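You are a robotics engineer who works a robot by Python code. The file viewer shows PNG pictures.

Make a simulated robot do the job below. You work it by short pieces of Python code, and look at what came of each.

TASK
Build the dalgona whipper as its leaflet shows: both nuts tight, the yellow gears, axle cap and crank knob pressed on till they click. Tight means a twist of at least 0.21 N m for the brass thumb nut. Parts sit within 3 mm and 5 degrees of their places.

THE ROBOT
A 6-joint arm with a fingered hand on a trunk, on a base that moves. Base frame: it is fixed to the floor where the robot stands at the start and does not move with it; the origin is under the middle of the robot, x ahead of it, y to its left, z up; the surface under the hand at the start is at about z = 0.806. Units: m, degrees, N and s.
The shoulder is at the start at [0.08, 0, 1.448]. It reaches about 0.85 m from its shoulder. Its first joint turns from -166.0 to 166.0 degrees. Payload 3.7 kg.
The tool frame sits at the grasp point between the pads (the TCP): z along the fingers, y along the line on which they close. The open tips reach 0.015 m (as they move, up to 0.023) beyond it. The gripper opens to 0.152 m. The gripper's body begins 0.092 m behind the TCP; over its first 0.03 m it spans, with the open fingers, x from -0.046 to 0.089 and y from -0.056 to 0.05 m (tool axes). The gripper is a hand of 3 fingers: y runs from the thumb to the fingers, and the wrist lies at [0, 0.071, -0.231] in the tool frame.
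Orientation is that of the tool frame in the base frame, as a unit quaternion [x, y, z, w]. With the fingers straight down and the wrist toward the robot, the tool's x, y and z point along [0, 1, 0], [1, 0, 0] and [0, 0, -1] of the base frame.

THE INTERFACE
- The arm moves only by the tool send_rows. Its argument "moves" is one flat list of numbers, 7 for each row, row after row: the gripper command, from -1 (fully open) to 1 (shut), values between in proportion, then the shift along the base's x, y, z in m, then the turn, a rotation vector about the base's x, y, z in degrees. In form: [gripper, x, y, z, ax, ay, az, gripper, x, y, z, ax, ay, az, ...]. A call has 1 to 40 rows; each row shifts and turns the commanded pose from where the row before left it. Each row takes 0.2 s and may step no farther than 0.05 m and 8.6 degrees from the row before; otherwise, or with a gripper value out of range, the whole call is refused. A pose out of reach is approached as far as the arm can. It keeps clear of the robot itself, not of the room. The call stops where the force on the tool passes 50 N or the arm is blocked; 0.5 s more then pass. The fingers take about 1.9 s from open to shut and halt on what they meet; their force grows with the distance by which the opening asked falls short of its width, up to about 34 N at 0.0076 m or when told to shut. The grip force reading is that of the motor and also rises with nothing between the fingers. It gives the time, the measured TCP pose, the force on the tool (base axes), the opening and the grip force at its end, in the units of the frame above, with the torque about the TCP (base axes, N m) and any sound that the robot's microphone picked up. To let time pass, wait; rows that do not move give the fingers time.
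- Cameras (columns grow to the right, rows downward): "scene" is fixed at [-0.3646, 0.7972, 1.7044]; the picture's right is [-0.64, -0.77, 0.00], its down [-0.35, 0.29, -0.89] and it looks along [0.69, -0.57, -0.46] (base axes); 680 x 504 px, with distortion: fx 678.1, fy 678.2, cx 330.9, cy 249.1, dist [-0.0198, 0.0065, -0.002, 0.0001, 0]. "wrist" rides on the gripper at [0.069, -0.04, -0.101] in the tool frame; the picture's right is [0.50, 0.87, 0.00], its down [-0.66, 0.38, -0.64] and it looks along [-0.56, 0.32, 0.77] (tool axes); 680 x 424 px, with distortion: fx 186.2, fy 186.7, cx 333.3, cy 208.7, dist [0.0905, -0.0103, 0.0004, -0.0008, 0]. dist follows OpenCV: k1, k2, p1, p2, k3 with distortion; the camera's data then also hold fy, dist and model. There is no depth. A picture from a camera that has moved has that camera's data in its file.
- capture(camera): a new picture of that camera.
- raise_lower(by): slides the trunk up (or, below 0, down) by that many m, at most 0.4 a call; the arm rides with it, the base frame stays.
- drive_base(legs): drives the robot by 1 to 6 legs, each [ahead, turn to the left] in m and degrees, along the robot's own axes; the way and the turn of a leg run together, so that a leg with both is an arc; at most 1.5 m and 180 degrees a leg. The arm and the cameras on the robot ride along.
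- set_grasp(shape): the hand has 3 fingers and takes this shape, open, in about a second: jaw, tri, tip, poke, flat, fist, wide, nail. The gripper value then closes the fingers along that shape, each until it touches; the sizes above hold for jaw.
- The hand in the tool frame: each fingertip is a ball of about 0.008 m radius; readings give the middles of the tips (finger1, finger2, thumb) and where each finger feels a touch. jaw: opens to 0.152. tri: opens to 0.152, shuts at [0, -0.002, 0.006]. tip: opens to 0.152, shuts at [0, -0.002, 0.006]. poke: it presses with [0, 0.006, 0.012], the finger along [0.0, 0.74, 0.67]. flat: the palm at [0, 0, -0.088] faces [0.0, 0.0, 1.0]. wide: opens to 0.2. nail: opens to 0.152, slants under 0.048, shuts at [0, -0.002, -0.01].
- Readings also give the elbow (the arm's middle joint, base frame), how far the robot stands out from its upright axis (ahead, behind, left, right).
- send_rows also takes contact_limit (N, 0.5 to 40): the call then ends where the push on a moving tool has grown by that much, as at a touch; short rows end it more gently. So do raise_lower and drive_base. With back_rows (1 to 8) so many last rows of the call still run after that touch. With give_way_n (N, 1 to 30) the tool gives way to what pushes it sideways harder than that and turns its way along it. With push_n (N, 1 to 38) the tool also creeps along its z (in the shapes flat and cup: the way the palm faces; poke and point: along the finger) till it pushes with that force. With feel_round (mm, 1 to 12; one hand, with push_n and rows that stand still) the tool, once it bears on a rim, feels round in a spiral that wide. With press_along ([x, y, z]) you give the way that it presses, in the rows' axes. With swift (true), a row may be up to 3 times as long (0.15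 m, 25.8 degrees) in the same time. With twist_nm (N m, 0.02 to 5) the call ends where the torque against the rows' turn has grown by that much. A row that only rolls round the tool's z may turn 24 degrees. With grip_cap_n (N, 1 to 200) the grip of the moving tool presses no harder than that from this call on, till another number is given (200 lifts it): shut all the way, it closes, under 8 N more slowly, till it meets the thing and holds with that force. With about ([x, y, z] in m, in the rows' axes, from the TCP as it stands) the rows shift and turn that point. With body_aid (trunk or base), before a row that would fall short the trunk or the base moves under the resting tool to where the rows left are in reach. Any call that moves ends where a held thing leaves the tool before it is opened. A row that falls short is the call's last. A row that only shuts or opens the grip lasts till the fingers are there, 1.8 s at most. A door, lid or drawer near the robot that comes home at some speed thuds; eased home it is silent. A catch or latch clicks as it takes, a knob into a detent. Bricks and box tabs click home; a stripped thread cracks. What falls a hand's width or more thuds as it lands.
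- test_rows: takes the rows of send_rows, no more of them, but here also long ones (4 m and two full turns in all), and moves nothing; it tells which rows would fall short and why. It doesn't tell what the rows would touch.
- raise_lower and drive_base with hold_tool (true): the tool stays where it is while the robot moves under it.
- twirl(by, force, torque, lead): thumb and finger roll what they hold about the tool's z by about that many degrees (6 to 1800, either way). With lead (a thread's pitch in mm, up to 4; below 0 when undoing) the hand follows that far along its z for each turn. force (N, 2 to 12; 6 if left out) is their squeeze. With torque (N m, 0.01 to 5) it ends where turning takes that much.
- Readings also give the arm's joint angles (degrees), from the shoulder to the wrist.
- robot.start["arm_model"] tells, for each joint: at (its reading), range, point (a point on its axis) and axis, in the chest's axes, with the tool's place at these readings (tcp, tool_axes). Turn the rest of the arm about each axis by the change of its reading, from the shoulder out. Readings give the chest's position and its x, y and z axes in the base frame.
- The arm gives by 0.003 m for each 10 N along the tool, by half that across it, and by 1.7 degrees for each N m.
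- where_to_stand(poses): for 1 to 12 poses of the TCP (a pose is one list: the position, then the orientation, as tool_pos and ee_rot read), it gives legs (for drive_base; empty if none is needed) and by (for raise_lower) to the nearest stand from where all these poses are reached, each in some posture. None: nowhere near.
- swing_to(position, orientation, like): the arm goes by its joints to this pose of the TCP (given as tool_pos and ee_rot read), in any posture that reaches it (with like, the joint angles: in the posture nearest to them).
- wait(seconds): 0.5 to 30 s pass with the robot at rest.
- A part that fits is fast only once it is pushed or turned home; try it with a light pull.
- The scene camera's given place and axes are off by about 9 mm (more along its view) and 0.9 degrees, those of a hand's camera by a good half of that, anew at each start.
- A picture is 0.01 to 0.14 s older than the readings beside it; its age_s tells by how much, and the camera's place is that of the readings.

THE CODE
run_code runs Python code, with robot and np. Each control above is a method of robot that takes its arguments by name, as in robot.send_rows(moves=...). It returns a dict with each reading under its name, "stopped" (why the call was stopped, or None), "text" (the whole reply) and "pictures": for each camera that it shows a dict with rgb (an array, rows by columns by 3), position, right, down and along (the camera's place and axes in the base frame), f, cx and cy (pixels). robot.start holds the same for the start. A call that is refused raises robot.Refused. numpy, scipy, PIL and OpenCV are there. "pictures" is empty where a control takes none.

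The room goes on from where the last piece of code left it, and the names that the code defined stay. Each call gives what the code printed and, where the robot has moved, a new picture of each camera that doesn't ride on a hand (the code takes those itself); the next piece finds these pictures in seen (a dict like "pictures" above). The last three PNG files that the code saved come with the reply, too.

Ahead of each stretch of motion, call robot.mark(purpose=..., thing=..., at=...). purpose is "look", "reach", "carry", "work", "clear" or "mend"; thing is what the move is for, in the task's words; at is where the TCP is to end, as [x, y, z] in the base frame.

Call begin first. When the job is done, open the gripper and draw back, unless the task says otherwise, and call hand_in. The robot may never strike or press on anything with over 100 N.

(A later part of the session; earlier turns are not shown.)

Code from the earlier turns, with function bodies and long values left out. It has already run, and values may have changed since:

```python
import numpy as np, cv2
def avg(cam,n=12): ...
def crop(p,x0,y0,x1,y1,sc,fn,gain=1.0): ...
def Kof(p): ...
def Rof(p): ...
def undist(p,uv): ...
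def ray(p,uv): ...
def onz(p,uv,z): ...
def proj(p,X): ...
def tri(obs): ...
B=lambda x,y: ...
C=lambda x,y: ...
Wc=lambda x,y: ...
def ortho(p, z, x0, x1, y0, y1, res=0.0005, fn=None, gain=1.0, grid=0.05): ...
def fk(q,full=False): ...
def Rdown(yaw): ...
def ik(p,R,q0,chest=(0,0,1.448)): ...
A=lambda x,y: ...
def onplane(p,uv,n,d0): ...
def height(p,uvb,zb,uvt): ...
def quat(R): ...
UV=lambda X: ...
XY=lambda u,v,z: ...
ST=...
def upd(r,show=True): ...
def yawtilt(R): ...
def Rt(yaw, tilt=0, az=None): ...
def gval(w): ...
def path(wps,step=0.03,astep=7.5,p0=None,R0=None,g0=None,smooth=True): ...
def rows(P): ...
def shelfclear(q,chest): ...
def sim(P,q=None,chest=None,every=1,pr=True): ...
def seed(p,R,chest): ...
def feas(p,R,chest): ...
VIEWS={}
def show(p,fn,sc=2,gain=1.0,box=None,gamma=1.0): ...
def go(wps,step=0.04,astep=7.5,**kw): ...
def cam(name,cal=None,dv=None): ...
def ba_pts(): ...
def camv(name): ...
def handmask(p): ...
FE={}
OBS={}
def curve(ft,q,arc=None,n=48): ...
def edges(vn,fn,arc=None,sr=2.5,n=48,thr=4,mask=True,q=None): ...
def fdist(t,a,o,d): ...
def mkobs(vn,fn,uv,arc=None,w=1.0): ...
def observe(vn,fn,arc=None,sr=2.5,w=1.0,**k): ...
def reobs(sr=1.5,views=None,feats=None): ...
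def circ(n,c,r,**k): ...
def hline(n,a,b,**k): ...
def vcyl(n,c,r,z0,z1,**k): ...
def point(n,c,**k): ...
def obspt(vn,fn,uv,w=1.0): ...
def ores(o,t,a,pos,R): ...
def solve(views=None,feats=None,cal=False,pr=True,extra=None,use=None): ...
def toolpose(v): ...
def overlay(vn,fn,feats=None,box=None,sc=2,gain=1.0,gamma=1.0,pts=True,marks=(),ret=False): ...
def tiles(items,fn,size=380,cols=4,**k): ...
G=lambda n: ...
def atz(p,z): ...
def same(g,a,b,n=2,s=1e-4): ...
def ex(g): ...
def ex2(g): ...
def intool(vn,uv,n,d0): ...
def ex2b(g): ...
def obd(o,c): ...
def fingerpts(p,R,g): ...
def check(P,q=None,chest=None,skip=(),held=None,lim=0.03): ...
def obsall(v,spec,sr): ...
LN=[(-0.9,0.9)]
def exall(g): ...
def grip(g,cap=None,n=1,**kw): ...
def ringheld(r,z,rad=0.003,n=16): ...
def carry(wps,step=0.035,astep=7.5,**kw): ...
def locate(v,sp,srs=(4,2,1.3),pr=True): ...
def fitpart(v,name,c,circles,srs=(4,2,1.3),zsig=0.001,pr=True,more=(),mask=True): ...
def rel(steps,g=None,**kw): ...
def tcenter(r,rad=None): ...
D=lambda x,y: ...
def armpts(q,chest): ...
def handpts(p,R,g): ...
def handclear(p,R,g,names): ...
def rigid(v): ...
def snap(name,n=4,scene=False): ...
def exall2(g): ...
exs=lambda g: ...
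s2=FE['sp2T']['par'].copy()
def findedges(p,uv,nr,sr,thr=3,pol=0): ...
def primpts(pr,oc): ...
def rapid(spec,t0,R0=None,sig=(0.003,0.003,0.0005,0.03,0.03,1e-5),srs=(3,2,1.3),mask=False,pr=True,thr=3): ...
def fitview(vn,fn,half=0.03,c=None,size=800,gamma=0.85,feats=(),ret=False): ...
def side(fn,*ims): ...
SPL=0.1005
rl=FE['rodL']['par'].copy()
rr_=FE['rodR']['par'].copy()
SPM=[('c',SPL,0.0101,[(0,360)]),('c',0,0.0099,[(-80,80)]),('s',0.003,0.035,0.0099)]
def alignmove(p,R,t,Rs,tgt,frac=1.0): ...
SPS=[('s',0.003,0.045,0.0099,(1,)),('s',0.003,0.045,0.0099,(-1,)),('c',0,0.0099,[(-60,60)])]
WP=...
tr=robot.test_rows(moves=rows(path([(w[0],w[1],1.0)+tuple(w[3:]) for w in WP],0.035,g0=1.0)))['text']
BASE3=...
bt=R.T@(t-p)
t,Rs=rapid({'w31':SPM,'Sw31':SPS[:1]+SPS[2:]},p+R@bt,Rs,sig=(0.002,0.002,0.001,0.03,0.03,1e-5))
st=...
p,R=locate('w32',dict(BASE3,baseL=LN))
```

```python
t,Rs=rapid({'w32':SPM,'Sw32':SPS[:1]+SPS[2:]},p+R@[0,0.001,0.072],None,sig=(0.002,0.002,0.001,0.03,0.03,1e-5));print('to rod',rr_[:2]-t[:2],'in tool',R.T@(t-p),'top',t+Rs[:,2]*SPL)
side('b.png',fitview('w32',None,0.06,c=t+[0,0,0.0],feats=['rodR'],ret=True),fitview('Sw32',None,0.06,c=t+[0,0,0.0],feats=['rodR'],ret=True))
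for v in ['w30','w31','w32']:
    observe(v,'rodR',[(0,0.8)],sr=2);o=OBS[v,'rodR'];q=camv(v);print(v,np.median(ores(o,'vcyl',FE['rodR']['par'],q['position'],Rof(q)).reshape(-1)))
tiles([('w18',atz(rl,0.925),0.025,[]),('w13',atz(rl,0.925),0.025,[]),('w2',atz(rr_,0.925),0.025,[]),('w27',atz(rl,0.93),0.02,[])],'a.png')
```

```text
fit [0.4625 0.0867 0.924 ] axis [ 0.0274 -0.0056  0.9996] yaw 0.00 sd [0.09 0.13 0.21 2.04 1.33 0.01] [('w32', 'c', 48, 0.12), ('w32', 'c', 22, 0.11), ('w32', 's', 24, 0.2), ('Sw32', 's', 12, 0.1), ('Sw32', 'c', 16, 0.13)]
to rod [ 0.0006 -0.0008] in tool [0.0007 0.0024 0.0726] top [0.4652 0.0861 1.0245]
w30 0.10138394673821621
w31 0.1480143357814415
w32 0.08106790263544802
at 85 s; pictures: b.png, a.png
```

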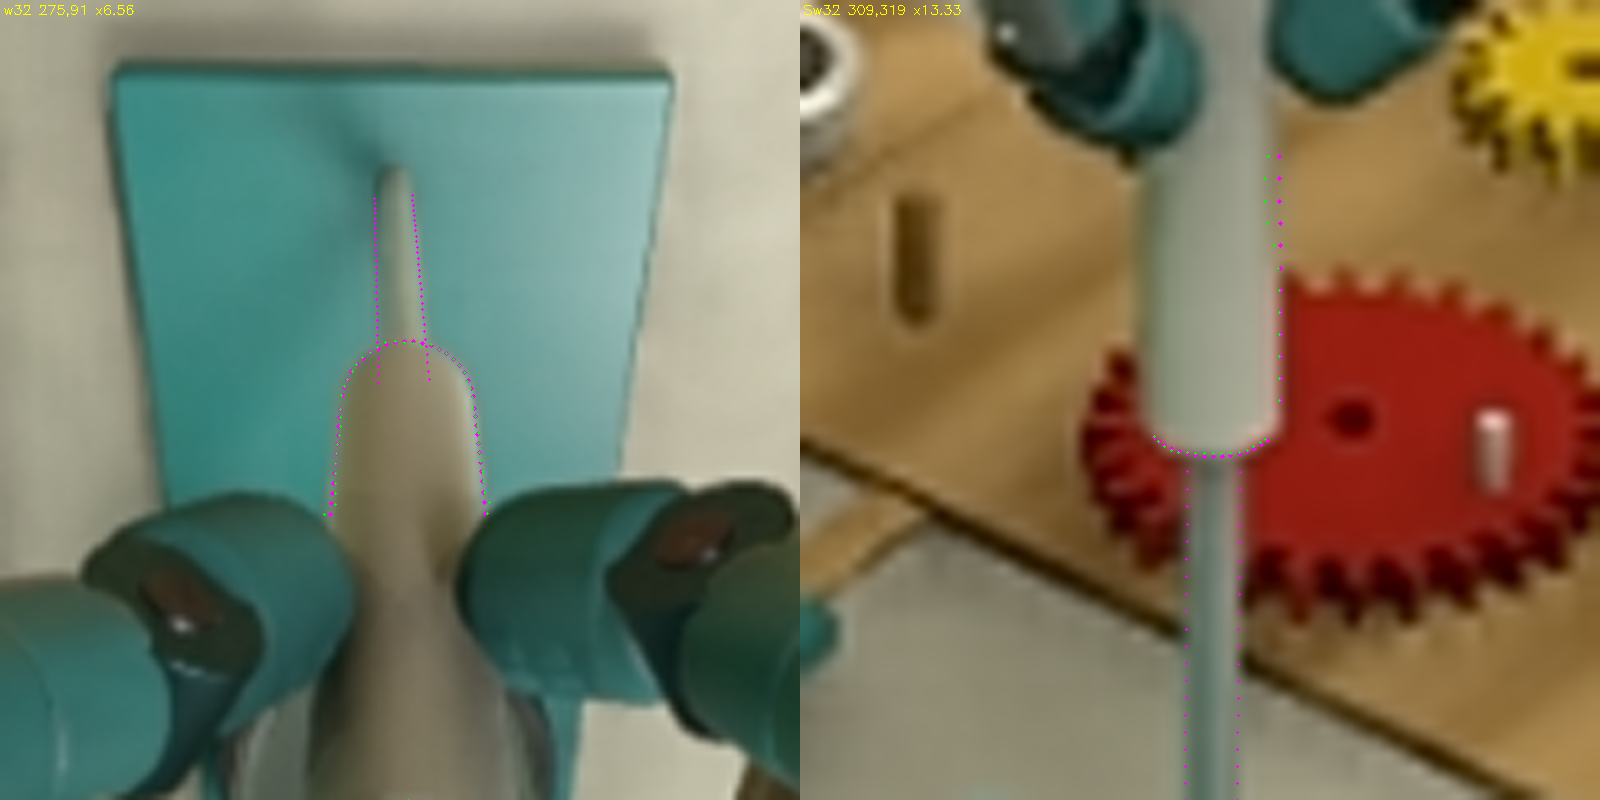

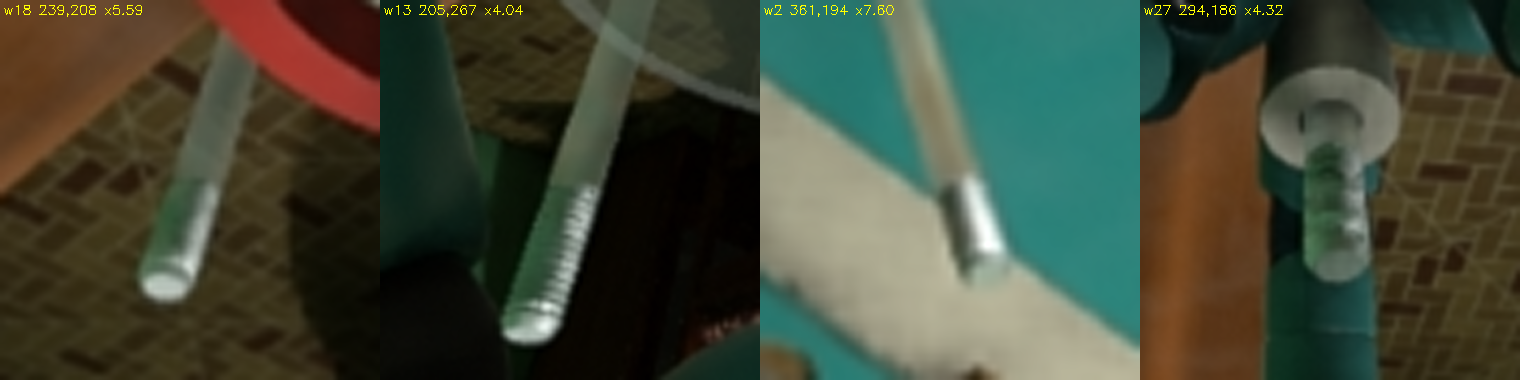

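```python
m=alignmove(p,R,t,Rs,[rr_[0],rr_[1],t[2]+0.0005]);print(np.round(m,4))
st=[m,(0,0,-0.003),(0,0,-0.005)]+[(0,0,-0.0155)]*6+[(0,0,-0.005),(0,0,-0.004)]
r=rel(st,contact_limit=5)
snap('w33',scene=True)
p,R=locate('w33',dict(BASE3,baseL=LN))
print('bottom z',(p+R@[0,0,0.0726]))
overlay('w33','a.png',gamma=0.8);show(VIEWS['Sw33'],'b.png',7,box=(220,320,390,490),gamma=0.7)
```

```text
[-0.0014 -0.0004  0.0006 -0.3205 -1.569   0.    ]
t 86.0 p [0.4643 0.0865 0.9955] yaw 165.05 tilt 1.69 F [-0.6, -0.6, 0.8] T [0.0, 0.0, 0.01] w 0.0151 gf 9.4 q [-37.2, -17.4, 0.0, 135.8, -31.8, -89.9, -136.0] STOP: stopped in row 4: the force on the tool changed by as much as was asked; the commanded pose now lies on the row's line, as far along as the tool got
   > touch: [[0.0101, 0.0057, 0.0062], [-0.0073, 0.0065, 0.0052], [0.0021, -0.0086, 0.0055]]
   > joints allow a turn about the tool's z of: [40.0, -30.0]
   > stopped in row 4: the force on the tool changed by as much as was asked; the commanded pose now lies on the row's line, as far along as the tool got
w33 dtool mm [ 0.6 -0.1  0.1] deg [0.09 0.04 0.06] sd [0.4 0.4 0.3]
   {'baseF': (28, 0.18), 'baseR': (44, 0.29), 'baseB': (29, 0.31), 'breR': (44, 0.11), 'breB': (23, 0.17), 'brR': (48, 0.08), 'ringO': (13, 0.11), 'ringI': (12, 0.11), 'baseL': (15, 0.19)}
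   tool [0.4639 0.0871 0.9956] yaw 165.02 tilt 1.67 z axis [ 0.0276 -0.0095 -0.9996]
bottom z [0.4659 0.0864 0.923 ]
at 86 s; pictures: scene, a.png, b.png
```

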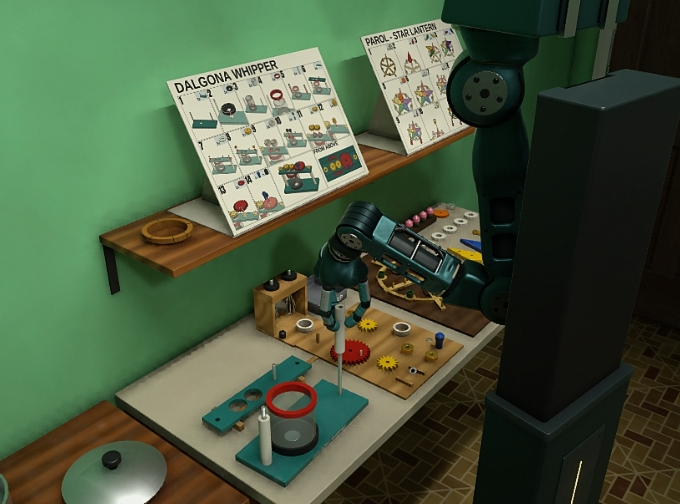

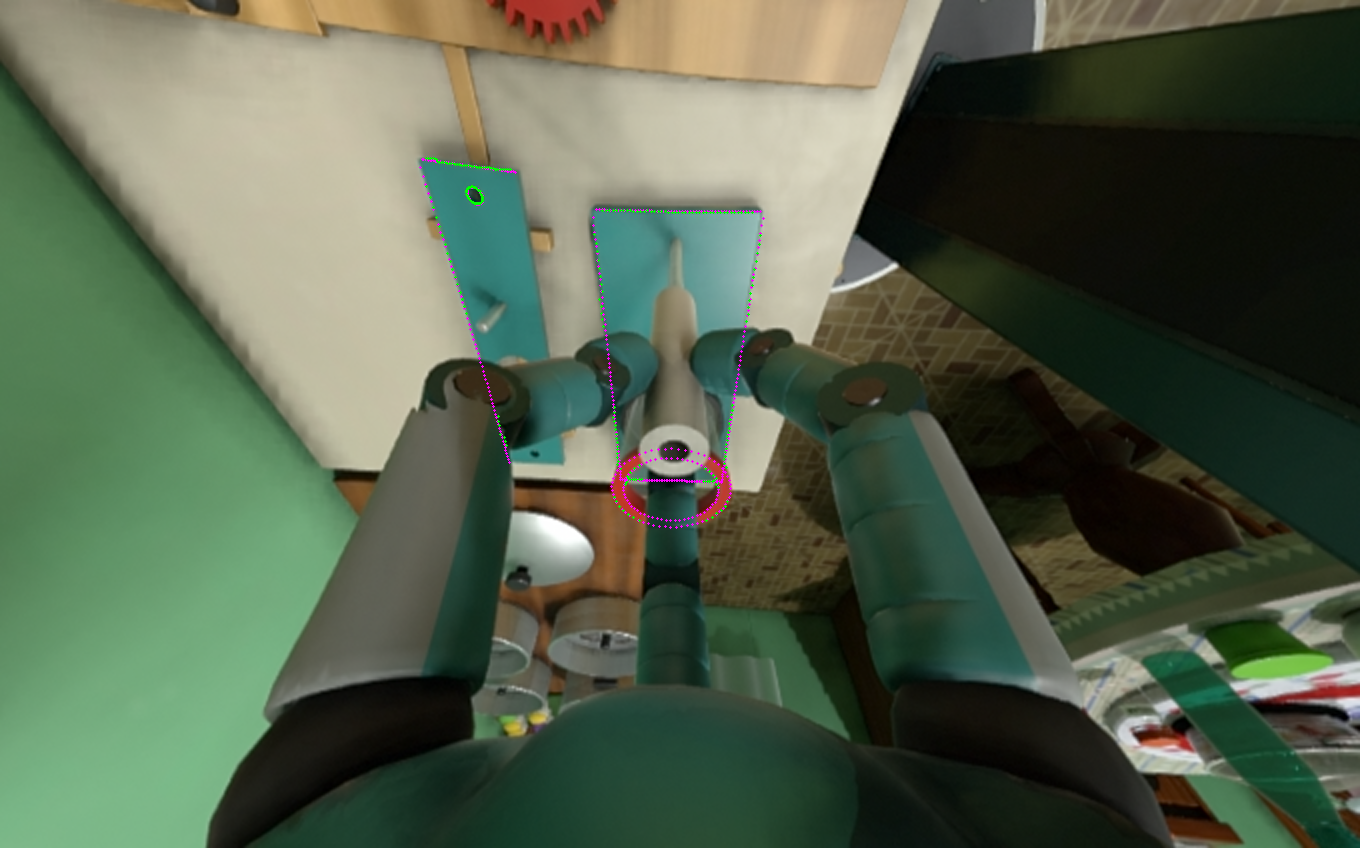

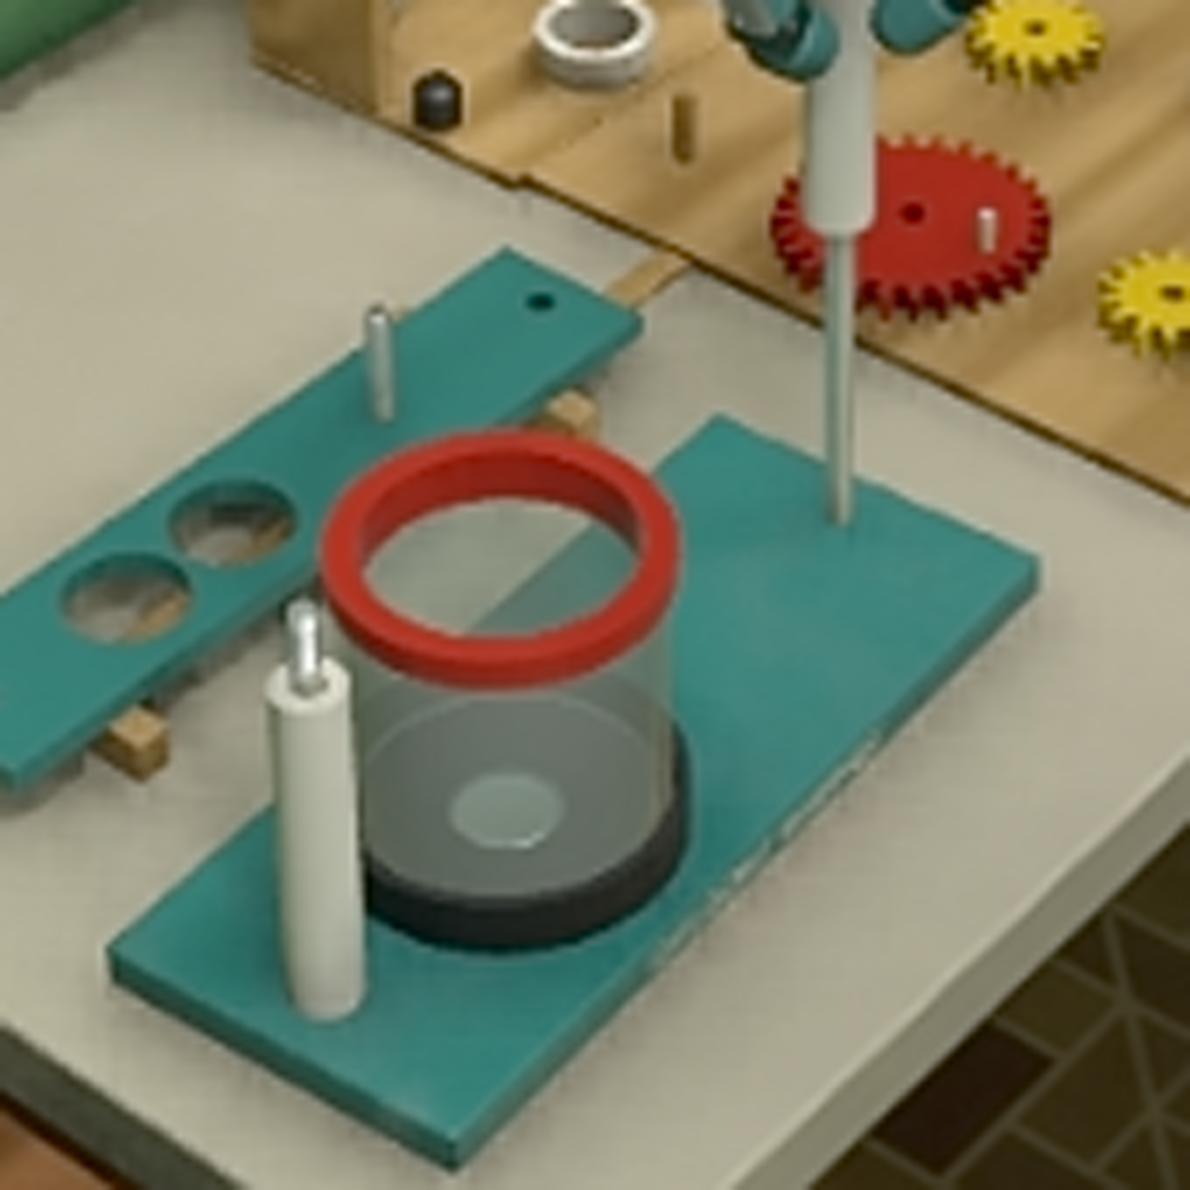

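```python
observe('w33','rodR',[(0,0.75)],sr=2);solve(['w33']);p,R=toolpose('w33')
t,Rs=rapid({'w33':SPM,'Sw33':SPS[:1]+SPS[2:]},p+R@[0.0007,0.0024,0.072],None,sig=(0.002,0.002,0.001,0.03,0.03,1e-5));print('to rod',rr_[:2]-t[:2],'in tool',R.T@(t-p),'top',t+Rs[:,2]*SPL)
side('b.png',fitview('w33',None,0.04,c=t+[0,0,0.0],feats=['rodR'],ret=True),fitview('Sw33',None,0.04,c=t+[0,0,0.0],feats=['rodR'],ret=True))
# compare both spacers with their rods in the scene picture
S=VIEWS['Sw33']['rgb']
for y0,y1 in [(338,350),(358,385)]:
    print(y0,np.round(S[y0:y1,330:350].mean((0,2))))
```

```text
w33 dtool mm [ 0.6 -0.1  0.1] deg [0.1  0.04 0.06] sd [0.4 0.4 0.3]
fit [0.4631 0.0864 0.9226] axis [-0.0033  0.0007  1.    ] yaw 0.00 sd [0.08 0.12 0.22 2.04 1.34 0.01] [('w33', 'c', 48, 0.13), ('w33', 'c', 22, 0.11), ('w33', 's', 23, 0.11), ('Sw33', 's', 12, 0.13), ('Sw33', 'c', 16, 0.14)]
to rod [-0.     -0.0005] in tool [0.0008 0.0027 0.0729] top [0.4628 0.0865 1.0231]
338 [ 92.  83.  74.  78.  76.  84. 108. 121. 128. 133. 137. 140. 143. 143. 136.  63.  60.  67.  66.  59.]
358 [ 94.  93.  90.  91.  90.  90.  92.  90.  82.  90. 119. 107.  88.  84.  84.  87.  87.  87.  86.  85.]
at 86 s; pictures: b.png
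```

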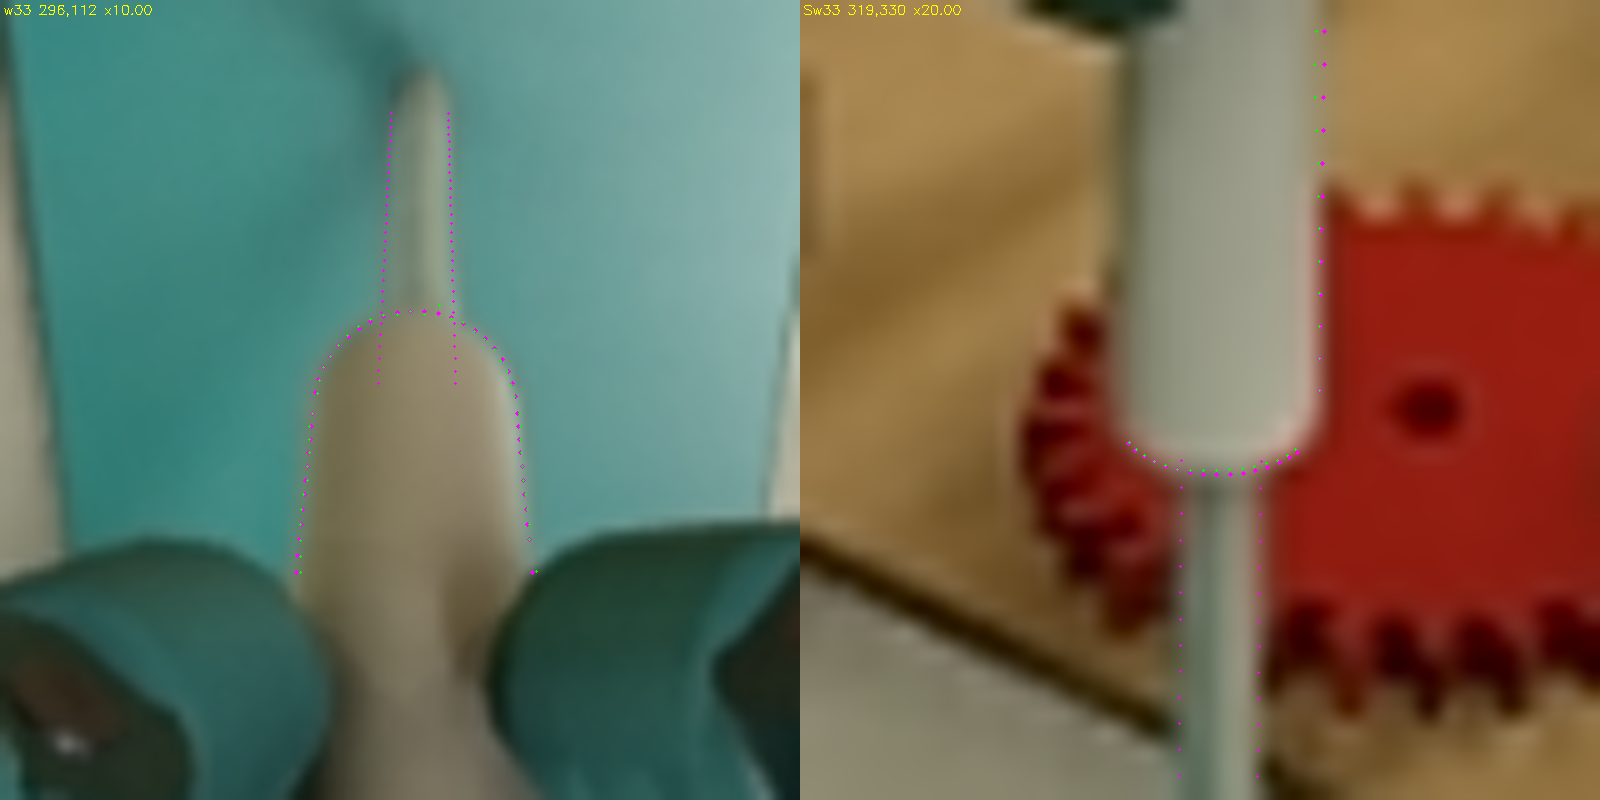

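```python
st=[(0,-0.0007,0.002),(0,0,-0.003),(0,0,-0.004),(0,0,-0.005)]+[(0,0,-0.015)]*6+[(0,0,-0.006),(0,0,-0.004)]
r=rel(st,contact_limit=5)
snap('w34',scene=True)
p,R=locate('w34',dict(BASE3,baseL=LN))
print('bottom z',(p+R@[0.0008,0.0027,0.0729]))
overlay('w34','a.png',gamma=0.8);show(VIEWS['Sw34'],'b.png',7,box=(220,320,390,490),gamma=0.7)
```

```text
t 87.3 p [0.4627 0.0864 0.9976] yaw 165.05 tilt 1.65 F [0.7, -0.5, -0.6] T [-0.02, 0.03, 0.0] w 0.0151 gf 8.7 q [-36.9, -17.5, 0.0, 136.1, -31.7, -89.9, -136.3] STOP: stopped in row 4: the force on the tool changed by as much as was asked; the commanded pose now lies on the row's line, as far along as the tool got
   > touch: [[0.0087, 0.0047, 0.0057], [-0.0085, 0.0053, 0.0062], [0.0011, -0.0094, 0.0057]]
   > joints allow a turn about the tool's z of: [40.0, -30.0]
   > stopped in row 4: the force on the tool changed by as much as was asked; the commanded pose now lies on the row's line, as far along as the tool got
w34 dtool mm [ 0.7 -0.8 -0.6] deg [-0.01  0.02  0.06] sd [0.4 0.4 0.3]
   {'baseF': (28, 0.17), 'baseR': (44, 0.44), 'baseB': (28, 0.27), 'breR': (43, 0.1), 'breB': (23, 0.17), 'brR': (48, 0.06), 'ringO': (13, 0.16), 'ringI': (12, 0.17), 'baseL': (14, 0.13)}
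   tool [0.4636 0.0858 0.9966] yaw 165.04 tilt 1.66 z axis [ 0.0276 -0.0087 -0.9996]
bottom z [0.4628 0.0851 0.9236]
at 87 s; pictures: scene, a.png, b.png
```

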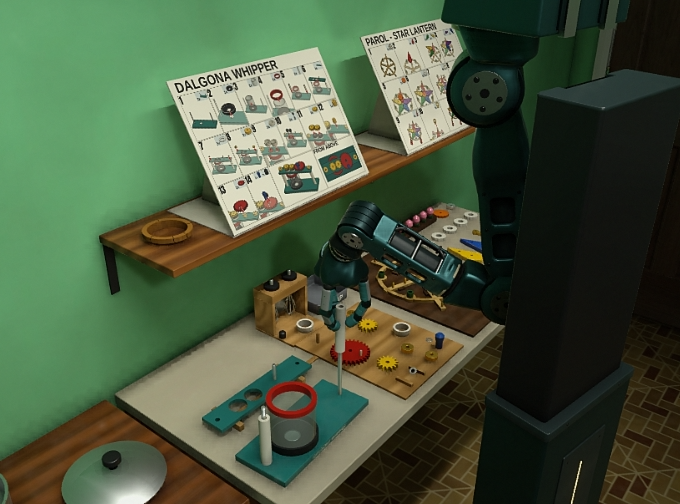

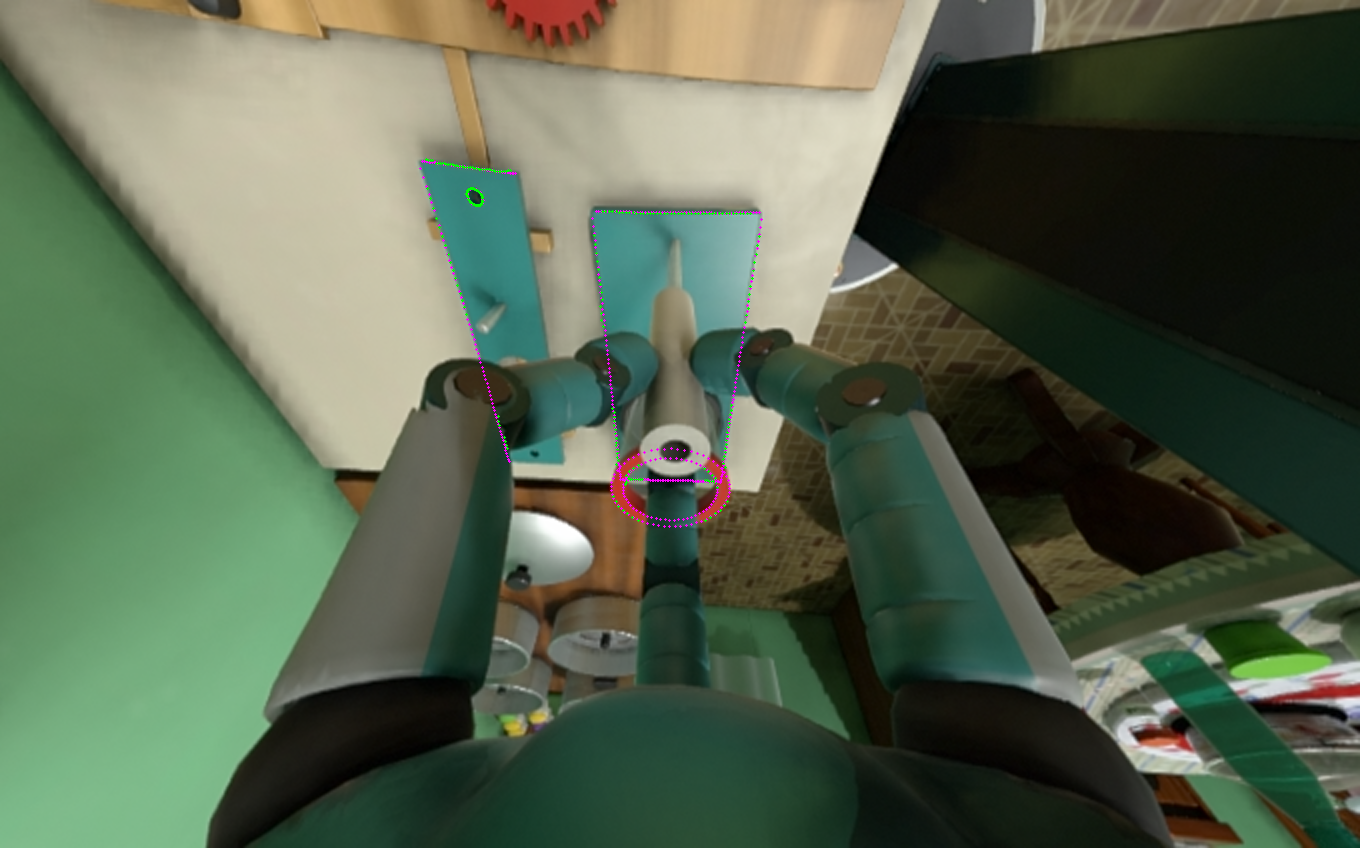

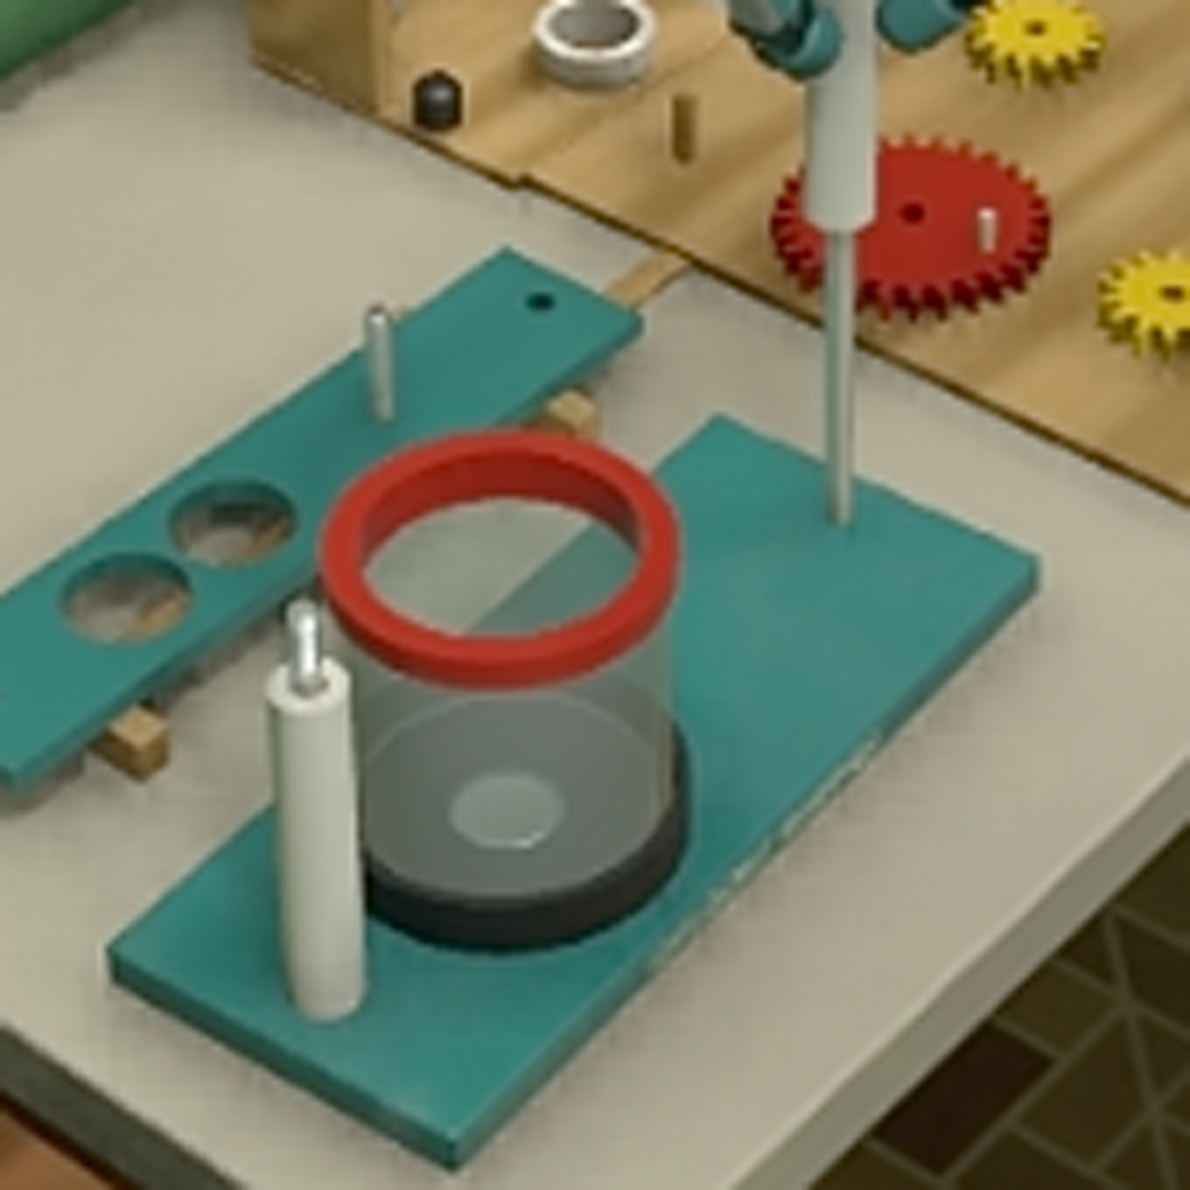

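```python
observe('w34','rodR',[(0,0.75)],sr=2);solve(['w34']);p,R=toolpose('w34')
t,Rs=rapid({'w34':SPM,'Sw34':SPS[:1]+SPS[2:]},p+R@[0.0007,0.0024,0.072],None,sig=(0.002,0.002,0.001,0.03,0.03,1e-5));print('to rod',rr_[:2]-t[:2],'in tool',R.T@(t-p),'top',t+Rs[:,2]*SPL)
side('b.png',fitview('w34',None,0.04,c=t+[0,0,0.0],feats=['rodR'],ret=True),fitview('w34',None,0.012,c=t+[0,0,0.1],ret=True,gamma=0.5))
print(ST['last']['text'])
tiles([('w21',s2[:3],0.012,[]),('w22',s2[:3],0.012,[]),('w28',s2[:3],0.015,[]),('w30',atz(rr_,0.925),0.02,[])],'a.png',gamma=0.7)
```

```text
w34 dtool mm [ 0.7 -0.8 -0.6] deg [-0.01  0.02  0.06] sd [0.4 0.4 0.3]
fit [0.4634 0.0857 0.9235] axis [-0.013  -0.0058  0.9999] yaw -0.00 sd [0.09 0.12 0.21 1.97 1.34 0.01] [('w34', 'c', 48, 0.09), ('w34', 'c', 22, 0.09), ('w34', 's', 24, 0.15), ('Sw34', 's', 12, 0.31), ('Sw34', 'c', 16, 0.08)]
to rod [-0.0004  0.0002] in tool [0.0001 0.0022 0.073 ] top [0.4621 0.0851 1.024 ]
t: 87.3
tool_pos: [0.4627, 0.0864, 0.9976]
ee_rot: [-0.609, 0.793, -0.012, 0.008]
contact_force: [0.7, -0.5, -0.6]
ft_torque: [-0.02, 0.03, 0.0]
grip_width: 0.0151
grip_force: 8.7
shape: jaw
fingertips: [[0.0146, 0.0076, 0.0057], [-0.0127, 0.0074, 0.0045], [-0.0004, -0.0147, 0.0064]]
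touch: [[0.0087, 0.0047, 0.0057], [-0.0085, 0.0053, 0.0062], [0.0011, -0.0094, 0.0057]]
joint angles: [-36.9, -17.5, 0.0, 136.1, -31.7, -89.9, -136.3]
elbow: [0.1908, -0.0394, 1.1314]
joints allow a turn about the tool's z of: [40.0, -30.0]
trunk travel left (down, up): [-0.827, 0.013]
robot x, y, heading: [0.1629, -0.0004, 0.1]
stands out: [0.358, 0.268, 0.304, 0.304]
chest position: [0.1665, 0.0001, 1.467]
chest axes: [[1.0, -0.0001, -0.0001], [0.0001, 1.0, -0.0001], [0.0001, 0.0001, 1.0]]
stopped in row 4: the force on the tool changed by as much as was asked; the commanded pose now lies on the row's line, as far along as the tool got
at 87 s; pictures: b.png, a.png
```

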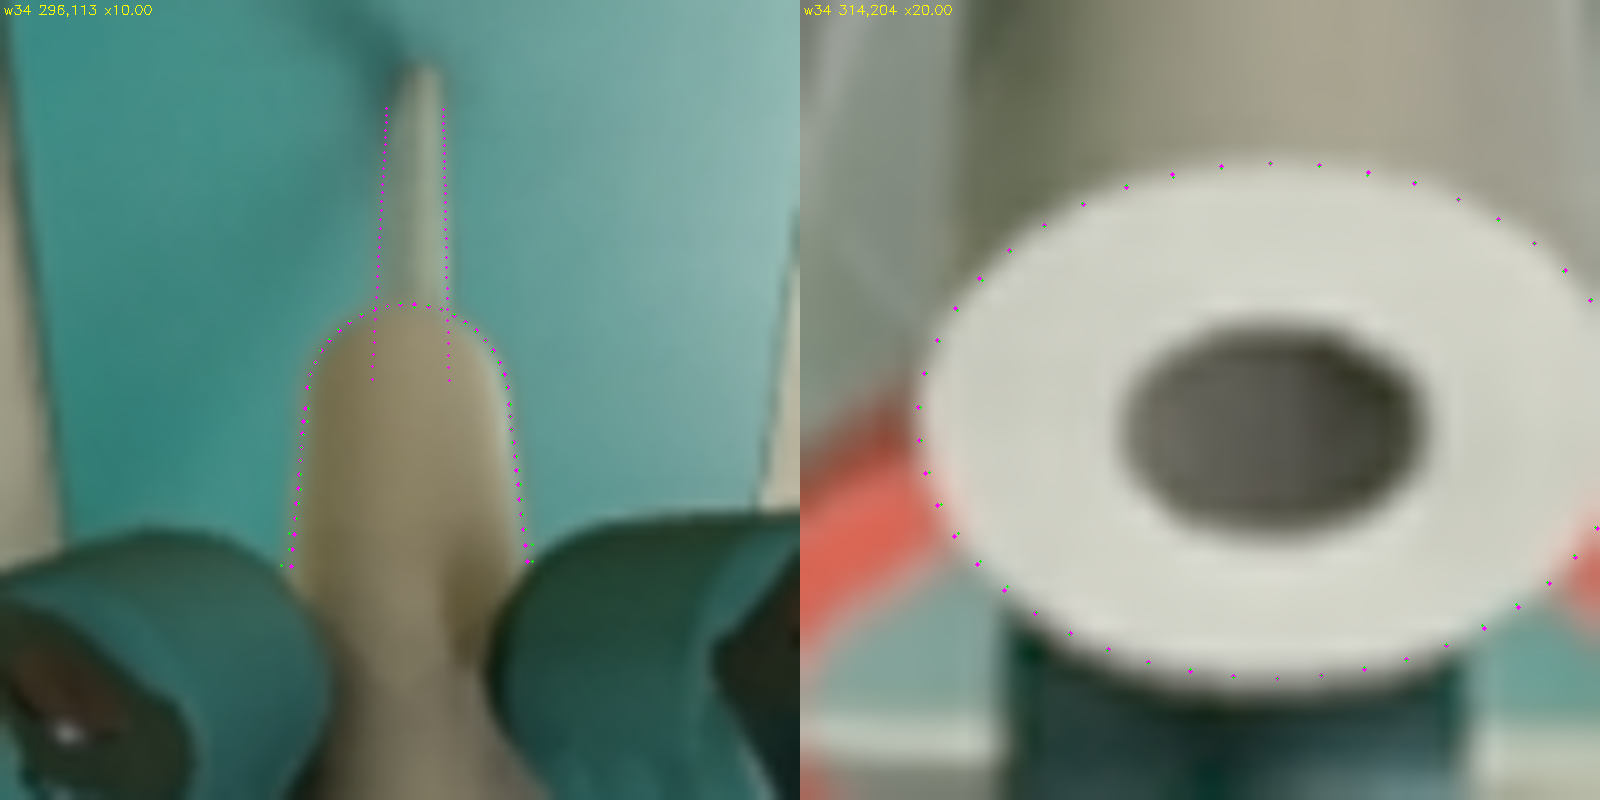

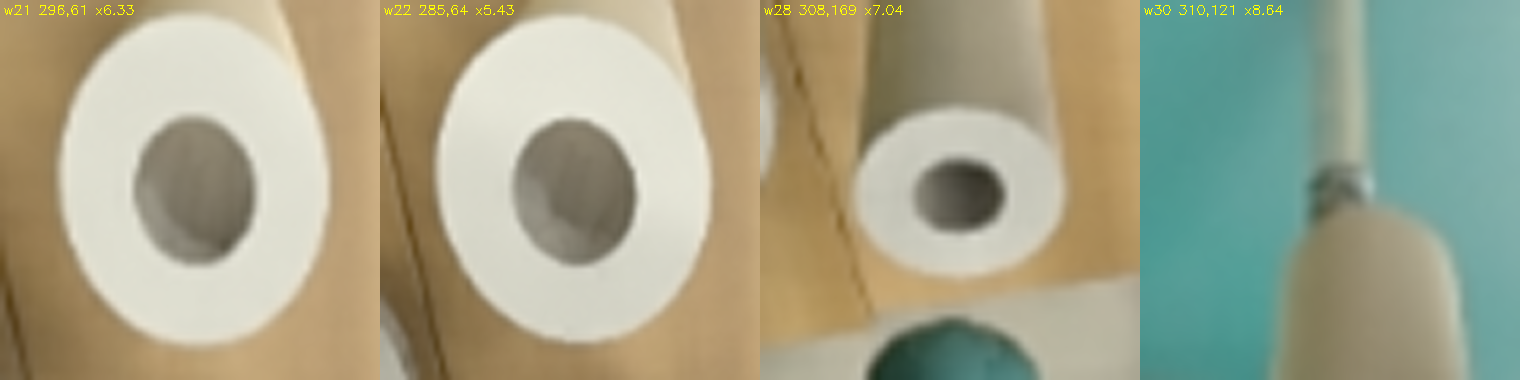

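```python
robot.mark(purpose='mend',thing='second white spacer tube',at=[float(rr_[0]),float(rr_[1]),0.92])
r=rel([(0,0,0)]*3,push_n=5,feel_round=2,press_along=[0,0,-1],grip_cap_n=16)
snap('w35',scene=True)
p,R=locate('w35',dict(BASE3,baseL=LN))
t,Rs=rapid({'w35':SPM,'Sw35':SPS[:1]+SPS[2:]},p+R@[0.0004,0.0022,0.073],None,sig=(0.002,0.002,0.001,0.03,0.03,1e-5));print('to rod',rr_[:2]-t[:2],'in tool',R.T@(t-p),'top',t+Rs[:,2]*SPL)
show(VIEWS['Sw35'],'b.png',7,box=(220,320,390,490),gamma=0.7)
```

```text
t 99.8 p [0.4635 0.0862 0.9158] yaw 165.05 tilt 1.65 F [0.1, -0.7, -0.3] T [-0.02, -0.02, -0.03] w 0.0153 gf 11.3 q [-37.0, -20.4, 0.0, 120.2, -33.1, -74.0, -126.1] STOP: None
   > mean force: [0.07, 0.11, -0.37]
   > touch: [[0.0078, 0.0045, 0.0067], [-0.0079, 0.0063, 0.0047], [0.0005, -0.0087, 0.0068]]
   > joints allow a turn about the tool's z of: [60.0, -10.0]
w35 dtool mm [0.2 0.3 0.2] deg [-0.04 -0.03  0.02] sd [0.3 0.2 0.2]
   {'baseF': (34, 0.28), 'baseR': (44, 0.52), 'baseB': (32, 0.23), 'breR': (43, 0.09), 'breB': (10, 0.1), 'brR': (48, 0.05), 'brA': (10, 0.54), 'ringO': (14, 0.21), 'ringI': (14, 0.16), 'baseL': (18, 0.48)}
   tool [0.4634 0.0864 0.9163] yaw 165.01 tilt 1.73 z axis [ 0.0285 -0.0099 -0.9995]
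fit [0.463  0.0865 0.8437] axis [-0.008  -0.0078  0.9999] yaw -0.00 sd [0.09 0.12 0.22 1.98 1.36 0.01] [('w35', 'c', 48, 0.13), ('w35', 'c', 22, 0.04), ('w35', 's', 24, 0.28), ('Sw35', 's', 12, 0.09), ('Sw35', 'c', 16, 0.09)]
to rod [ 0.0001 -0.0006] in tool [-0.0001  0.0026  0.0725] top [0.4622 0.0857 0.9442]
at 100 s; pictures: scene, b.png
```

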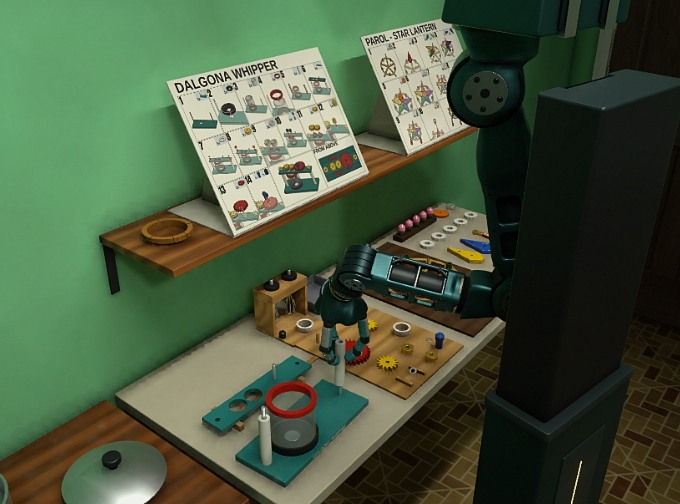

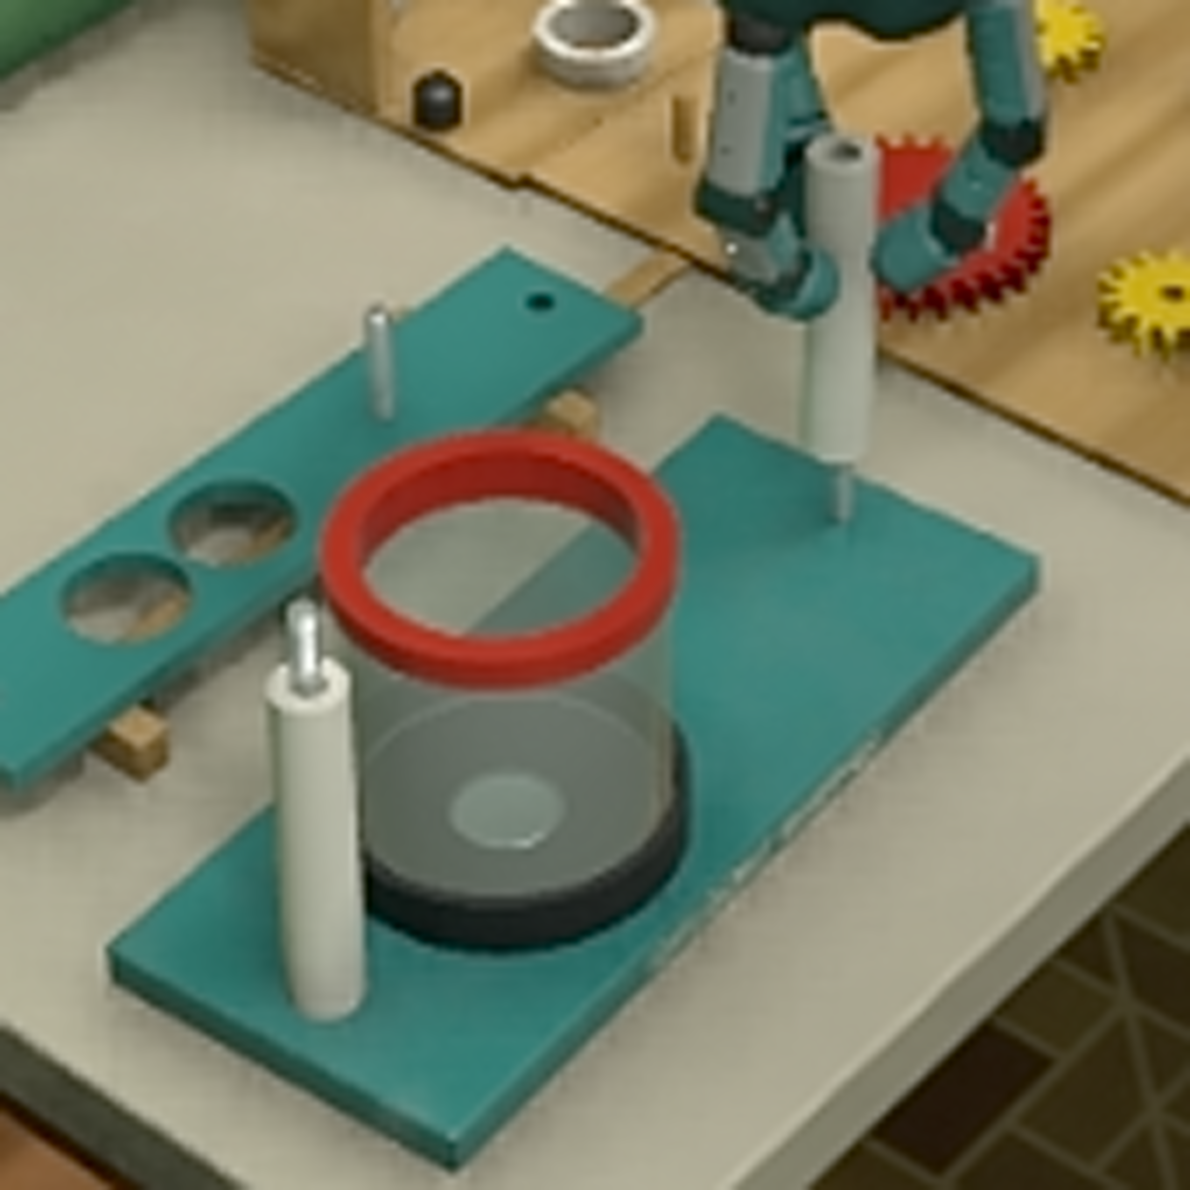

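```python
robot.mark(purpose='carry',thing='second white spacer tube',at=[float(rr_[0]),float(rr_[1]),0.889])
r=rel([(0.0002,-0.0003,-0.012),(0,0,-0.011),(0,0,-0.004),(0,0,-0.003)],contact_limit=5)
snap('w36',scene=True)
p,R=locate('w36',dict(BASE3,baseL=LN));print('bottom z',(p+R@[0,0.0026,0.0725]))
for v,a,b in [('w8',(245,249),(266,243)),('w17',(1107,176),(1078,170)),('w16',(1040,139),(1018,136))]:
    P1=onz(camv(v),Wc(*a),0.8224);d=ray(camv(v),Wc(*b))[0];o=camv(v)['position'];tt=((P1-o)[:2]@d[:2])/(d[:2]@d[:2]);print(v,P1,o+d*tt)
for f in ['breF','breB','breL','breR']: print(f,UV(FE[f]['par'][:3]),np.degrees(FE[f]['par'][3]))
for f in ['brL','brR','brA','brB']: print(f,UV(FE[f]['par'][:3]))
print(UV(G('axle')),np.linalg.norm(FE['brL']['par'][:2]-FE['brR']['par'][:2]),np.linalg.norm(rl[:2]-rr_[:2]))
for uv in [(355,195),(392,168)]: print(UV(onz(camv('w8'),Wc(*uv),0.8125)))
for uv in [(549,217),(549,236)]: print(UV(onz(camv('w30'),Wc(*uv),0.8125)))
show(VIEWS['Sw36'],'b.png',7,box=(220,320,390,490),gamma=0.7)
```

```text
t 101.7 p [0.4635 0.0863 0.889 ] yaw 164.89 tilt 1.91 F [3.1, 0.8, 2.9] T [-0.03, 0.05, 0.03] w 0.0155 gf 16.1 q [-37.1, -20.5, 0.0, 114.1, -34.5, -68.9, -122.3] STOP: None
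   > touch: [[0.0083, 0.0044, 0.0053], [-0.0074, 0.0054, 0.0047], [0.0014, -0.0089, 0.005]]
   > joints allow a turn about the tool's z of: [70.0, -10.0]
w36 dtool mm [ 0.6  0.3 -0.2] deg [-0.08  0.03  0.11] sd [0.3 0.2 0.2]
   {'baseF': (35, 0.26), 'baseR': (44, 0.38), 'baseB': (32, 0.17), 'breR': (43, 0.12), 'breB': (7, 0.11), 'brR': (48, 0.06), 'ringO': (14, 0.22), 'ringI': (15, 0.11), 'baseL': (19, 0.19)}
   tool [0.4632 0.0863 0.8884] yaw 165.01 tilt 1.87 z axis [ 0.0305 -0.0116 -0.9995]
bottom z [0.4629 0.0862 0.8159]
w8 [0.5173 0.3277 0.8224] [0.517  0.3278 0.8152]
w17 [0.6229 0.0856 0.8224] [0.6228 0.0854 0.8148]
w16 [0.6231 0.0856 0.8224] [0.623  0.0854 0.8147]
breF [0.5717 0.0907 0.8224] -78.77865157991381
breB [0.6278 0.0907 0.8222] -78.7453386169649
breL [0.6004 0.2208 0.8223] 11.24913325657941
breR [ 0.599  -0.0387  0.8223] 11.18843880538729
brL [0.6001 0.2059 0.8224]
brR [ 0.5995 -0.0237  0.8224]
brA [0.5998 0.11   0.8223]
brB [0.5999 0.1519 0.8223]
[0.5993 0.047  0.8604] 0.2295801191034111 0.22979805116885227
[0.5608 0.1868 0.8125]
[0.5569 0.1715 0.8125]
[ 0.557  -0.0077  0.8125]
[0.5589 0.0052 0.8125]
at 102 s; pictures: scene, b.png
```

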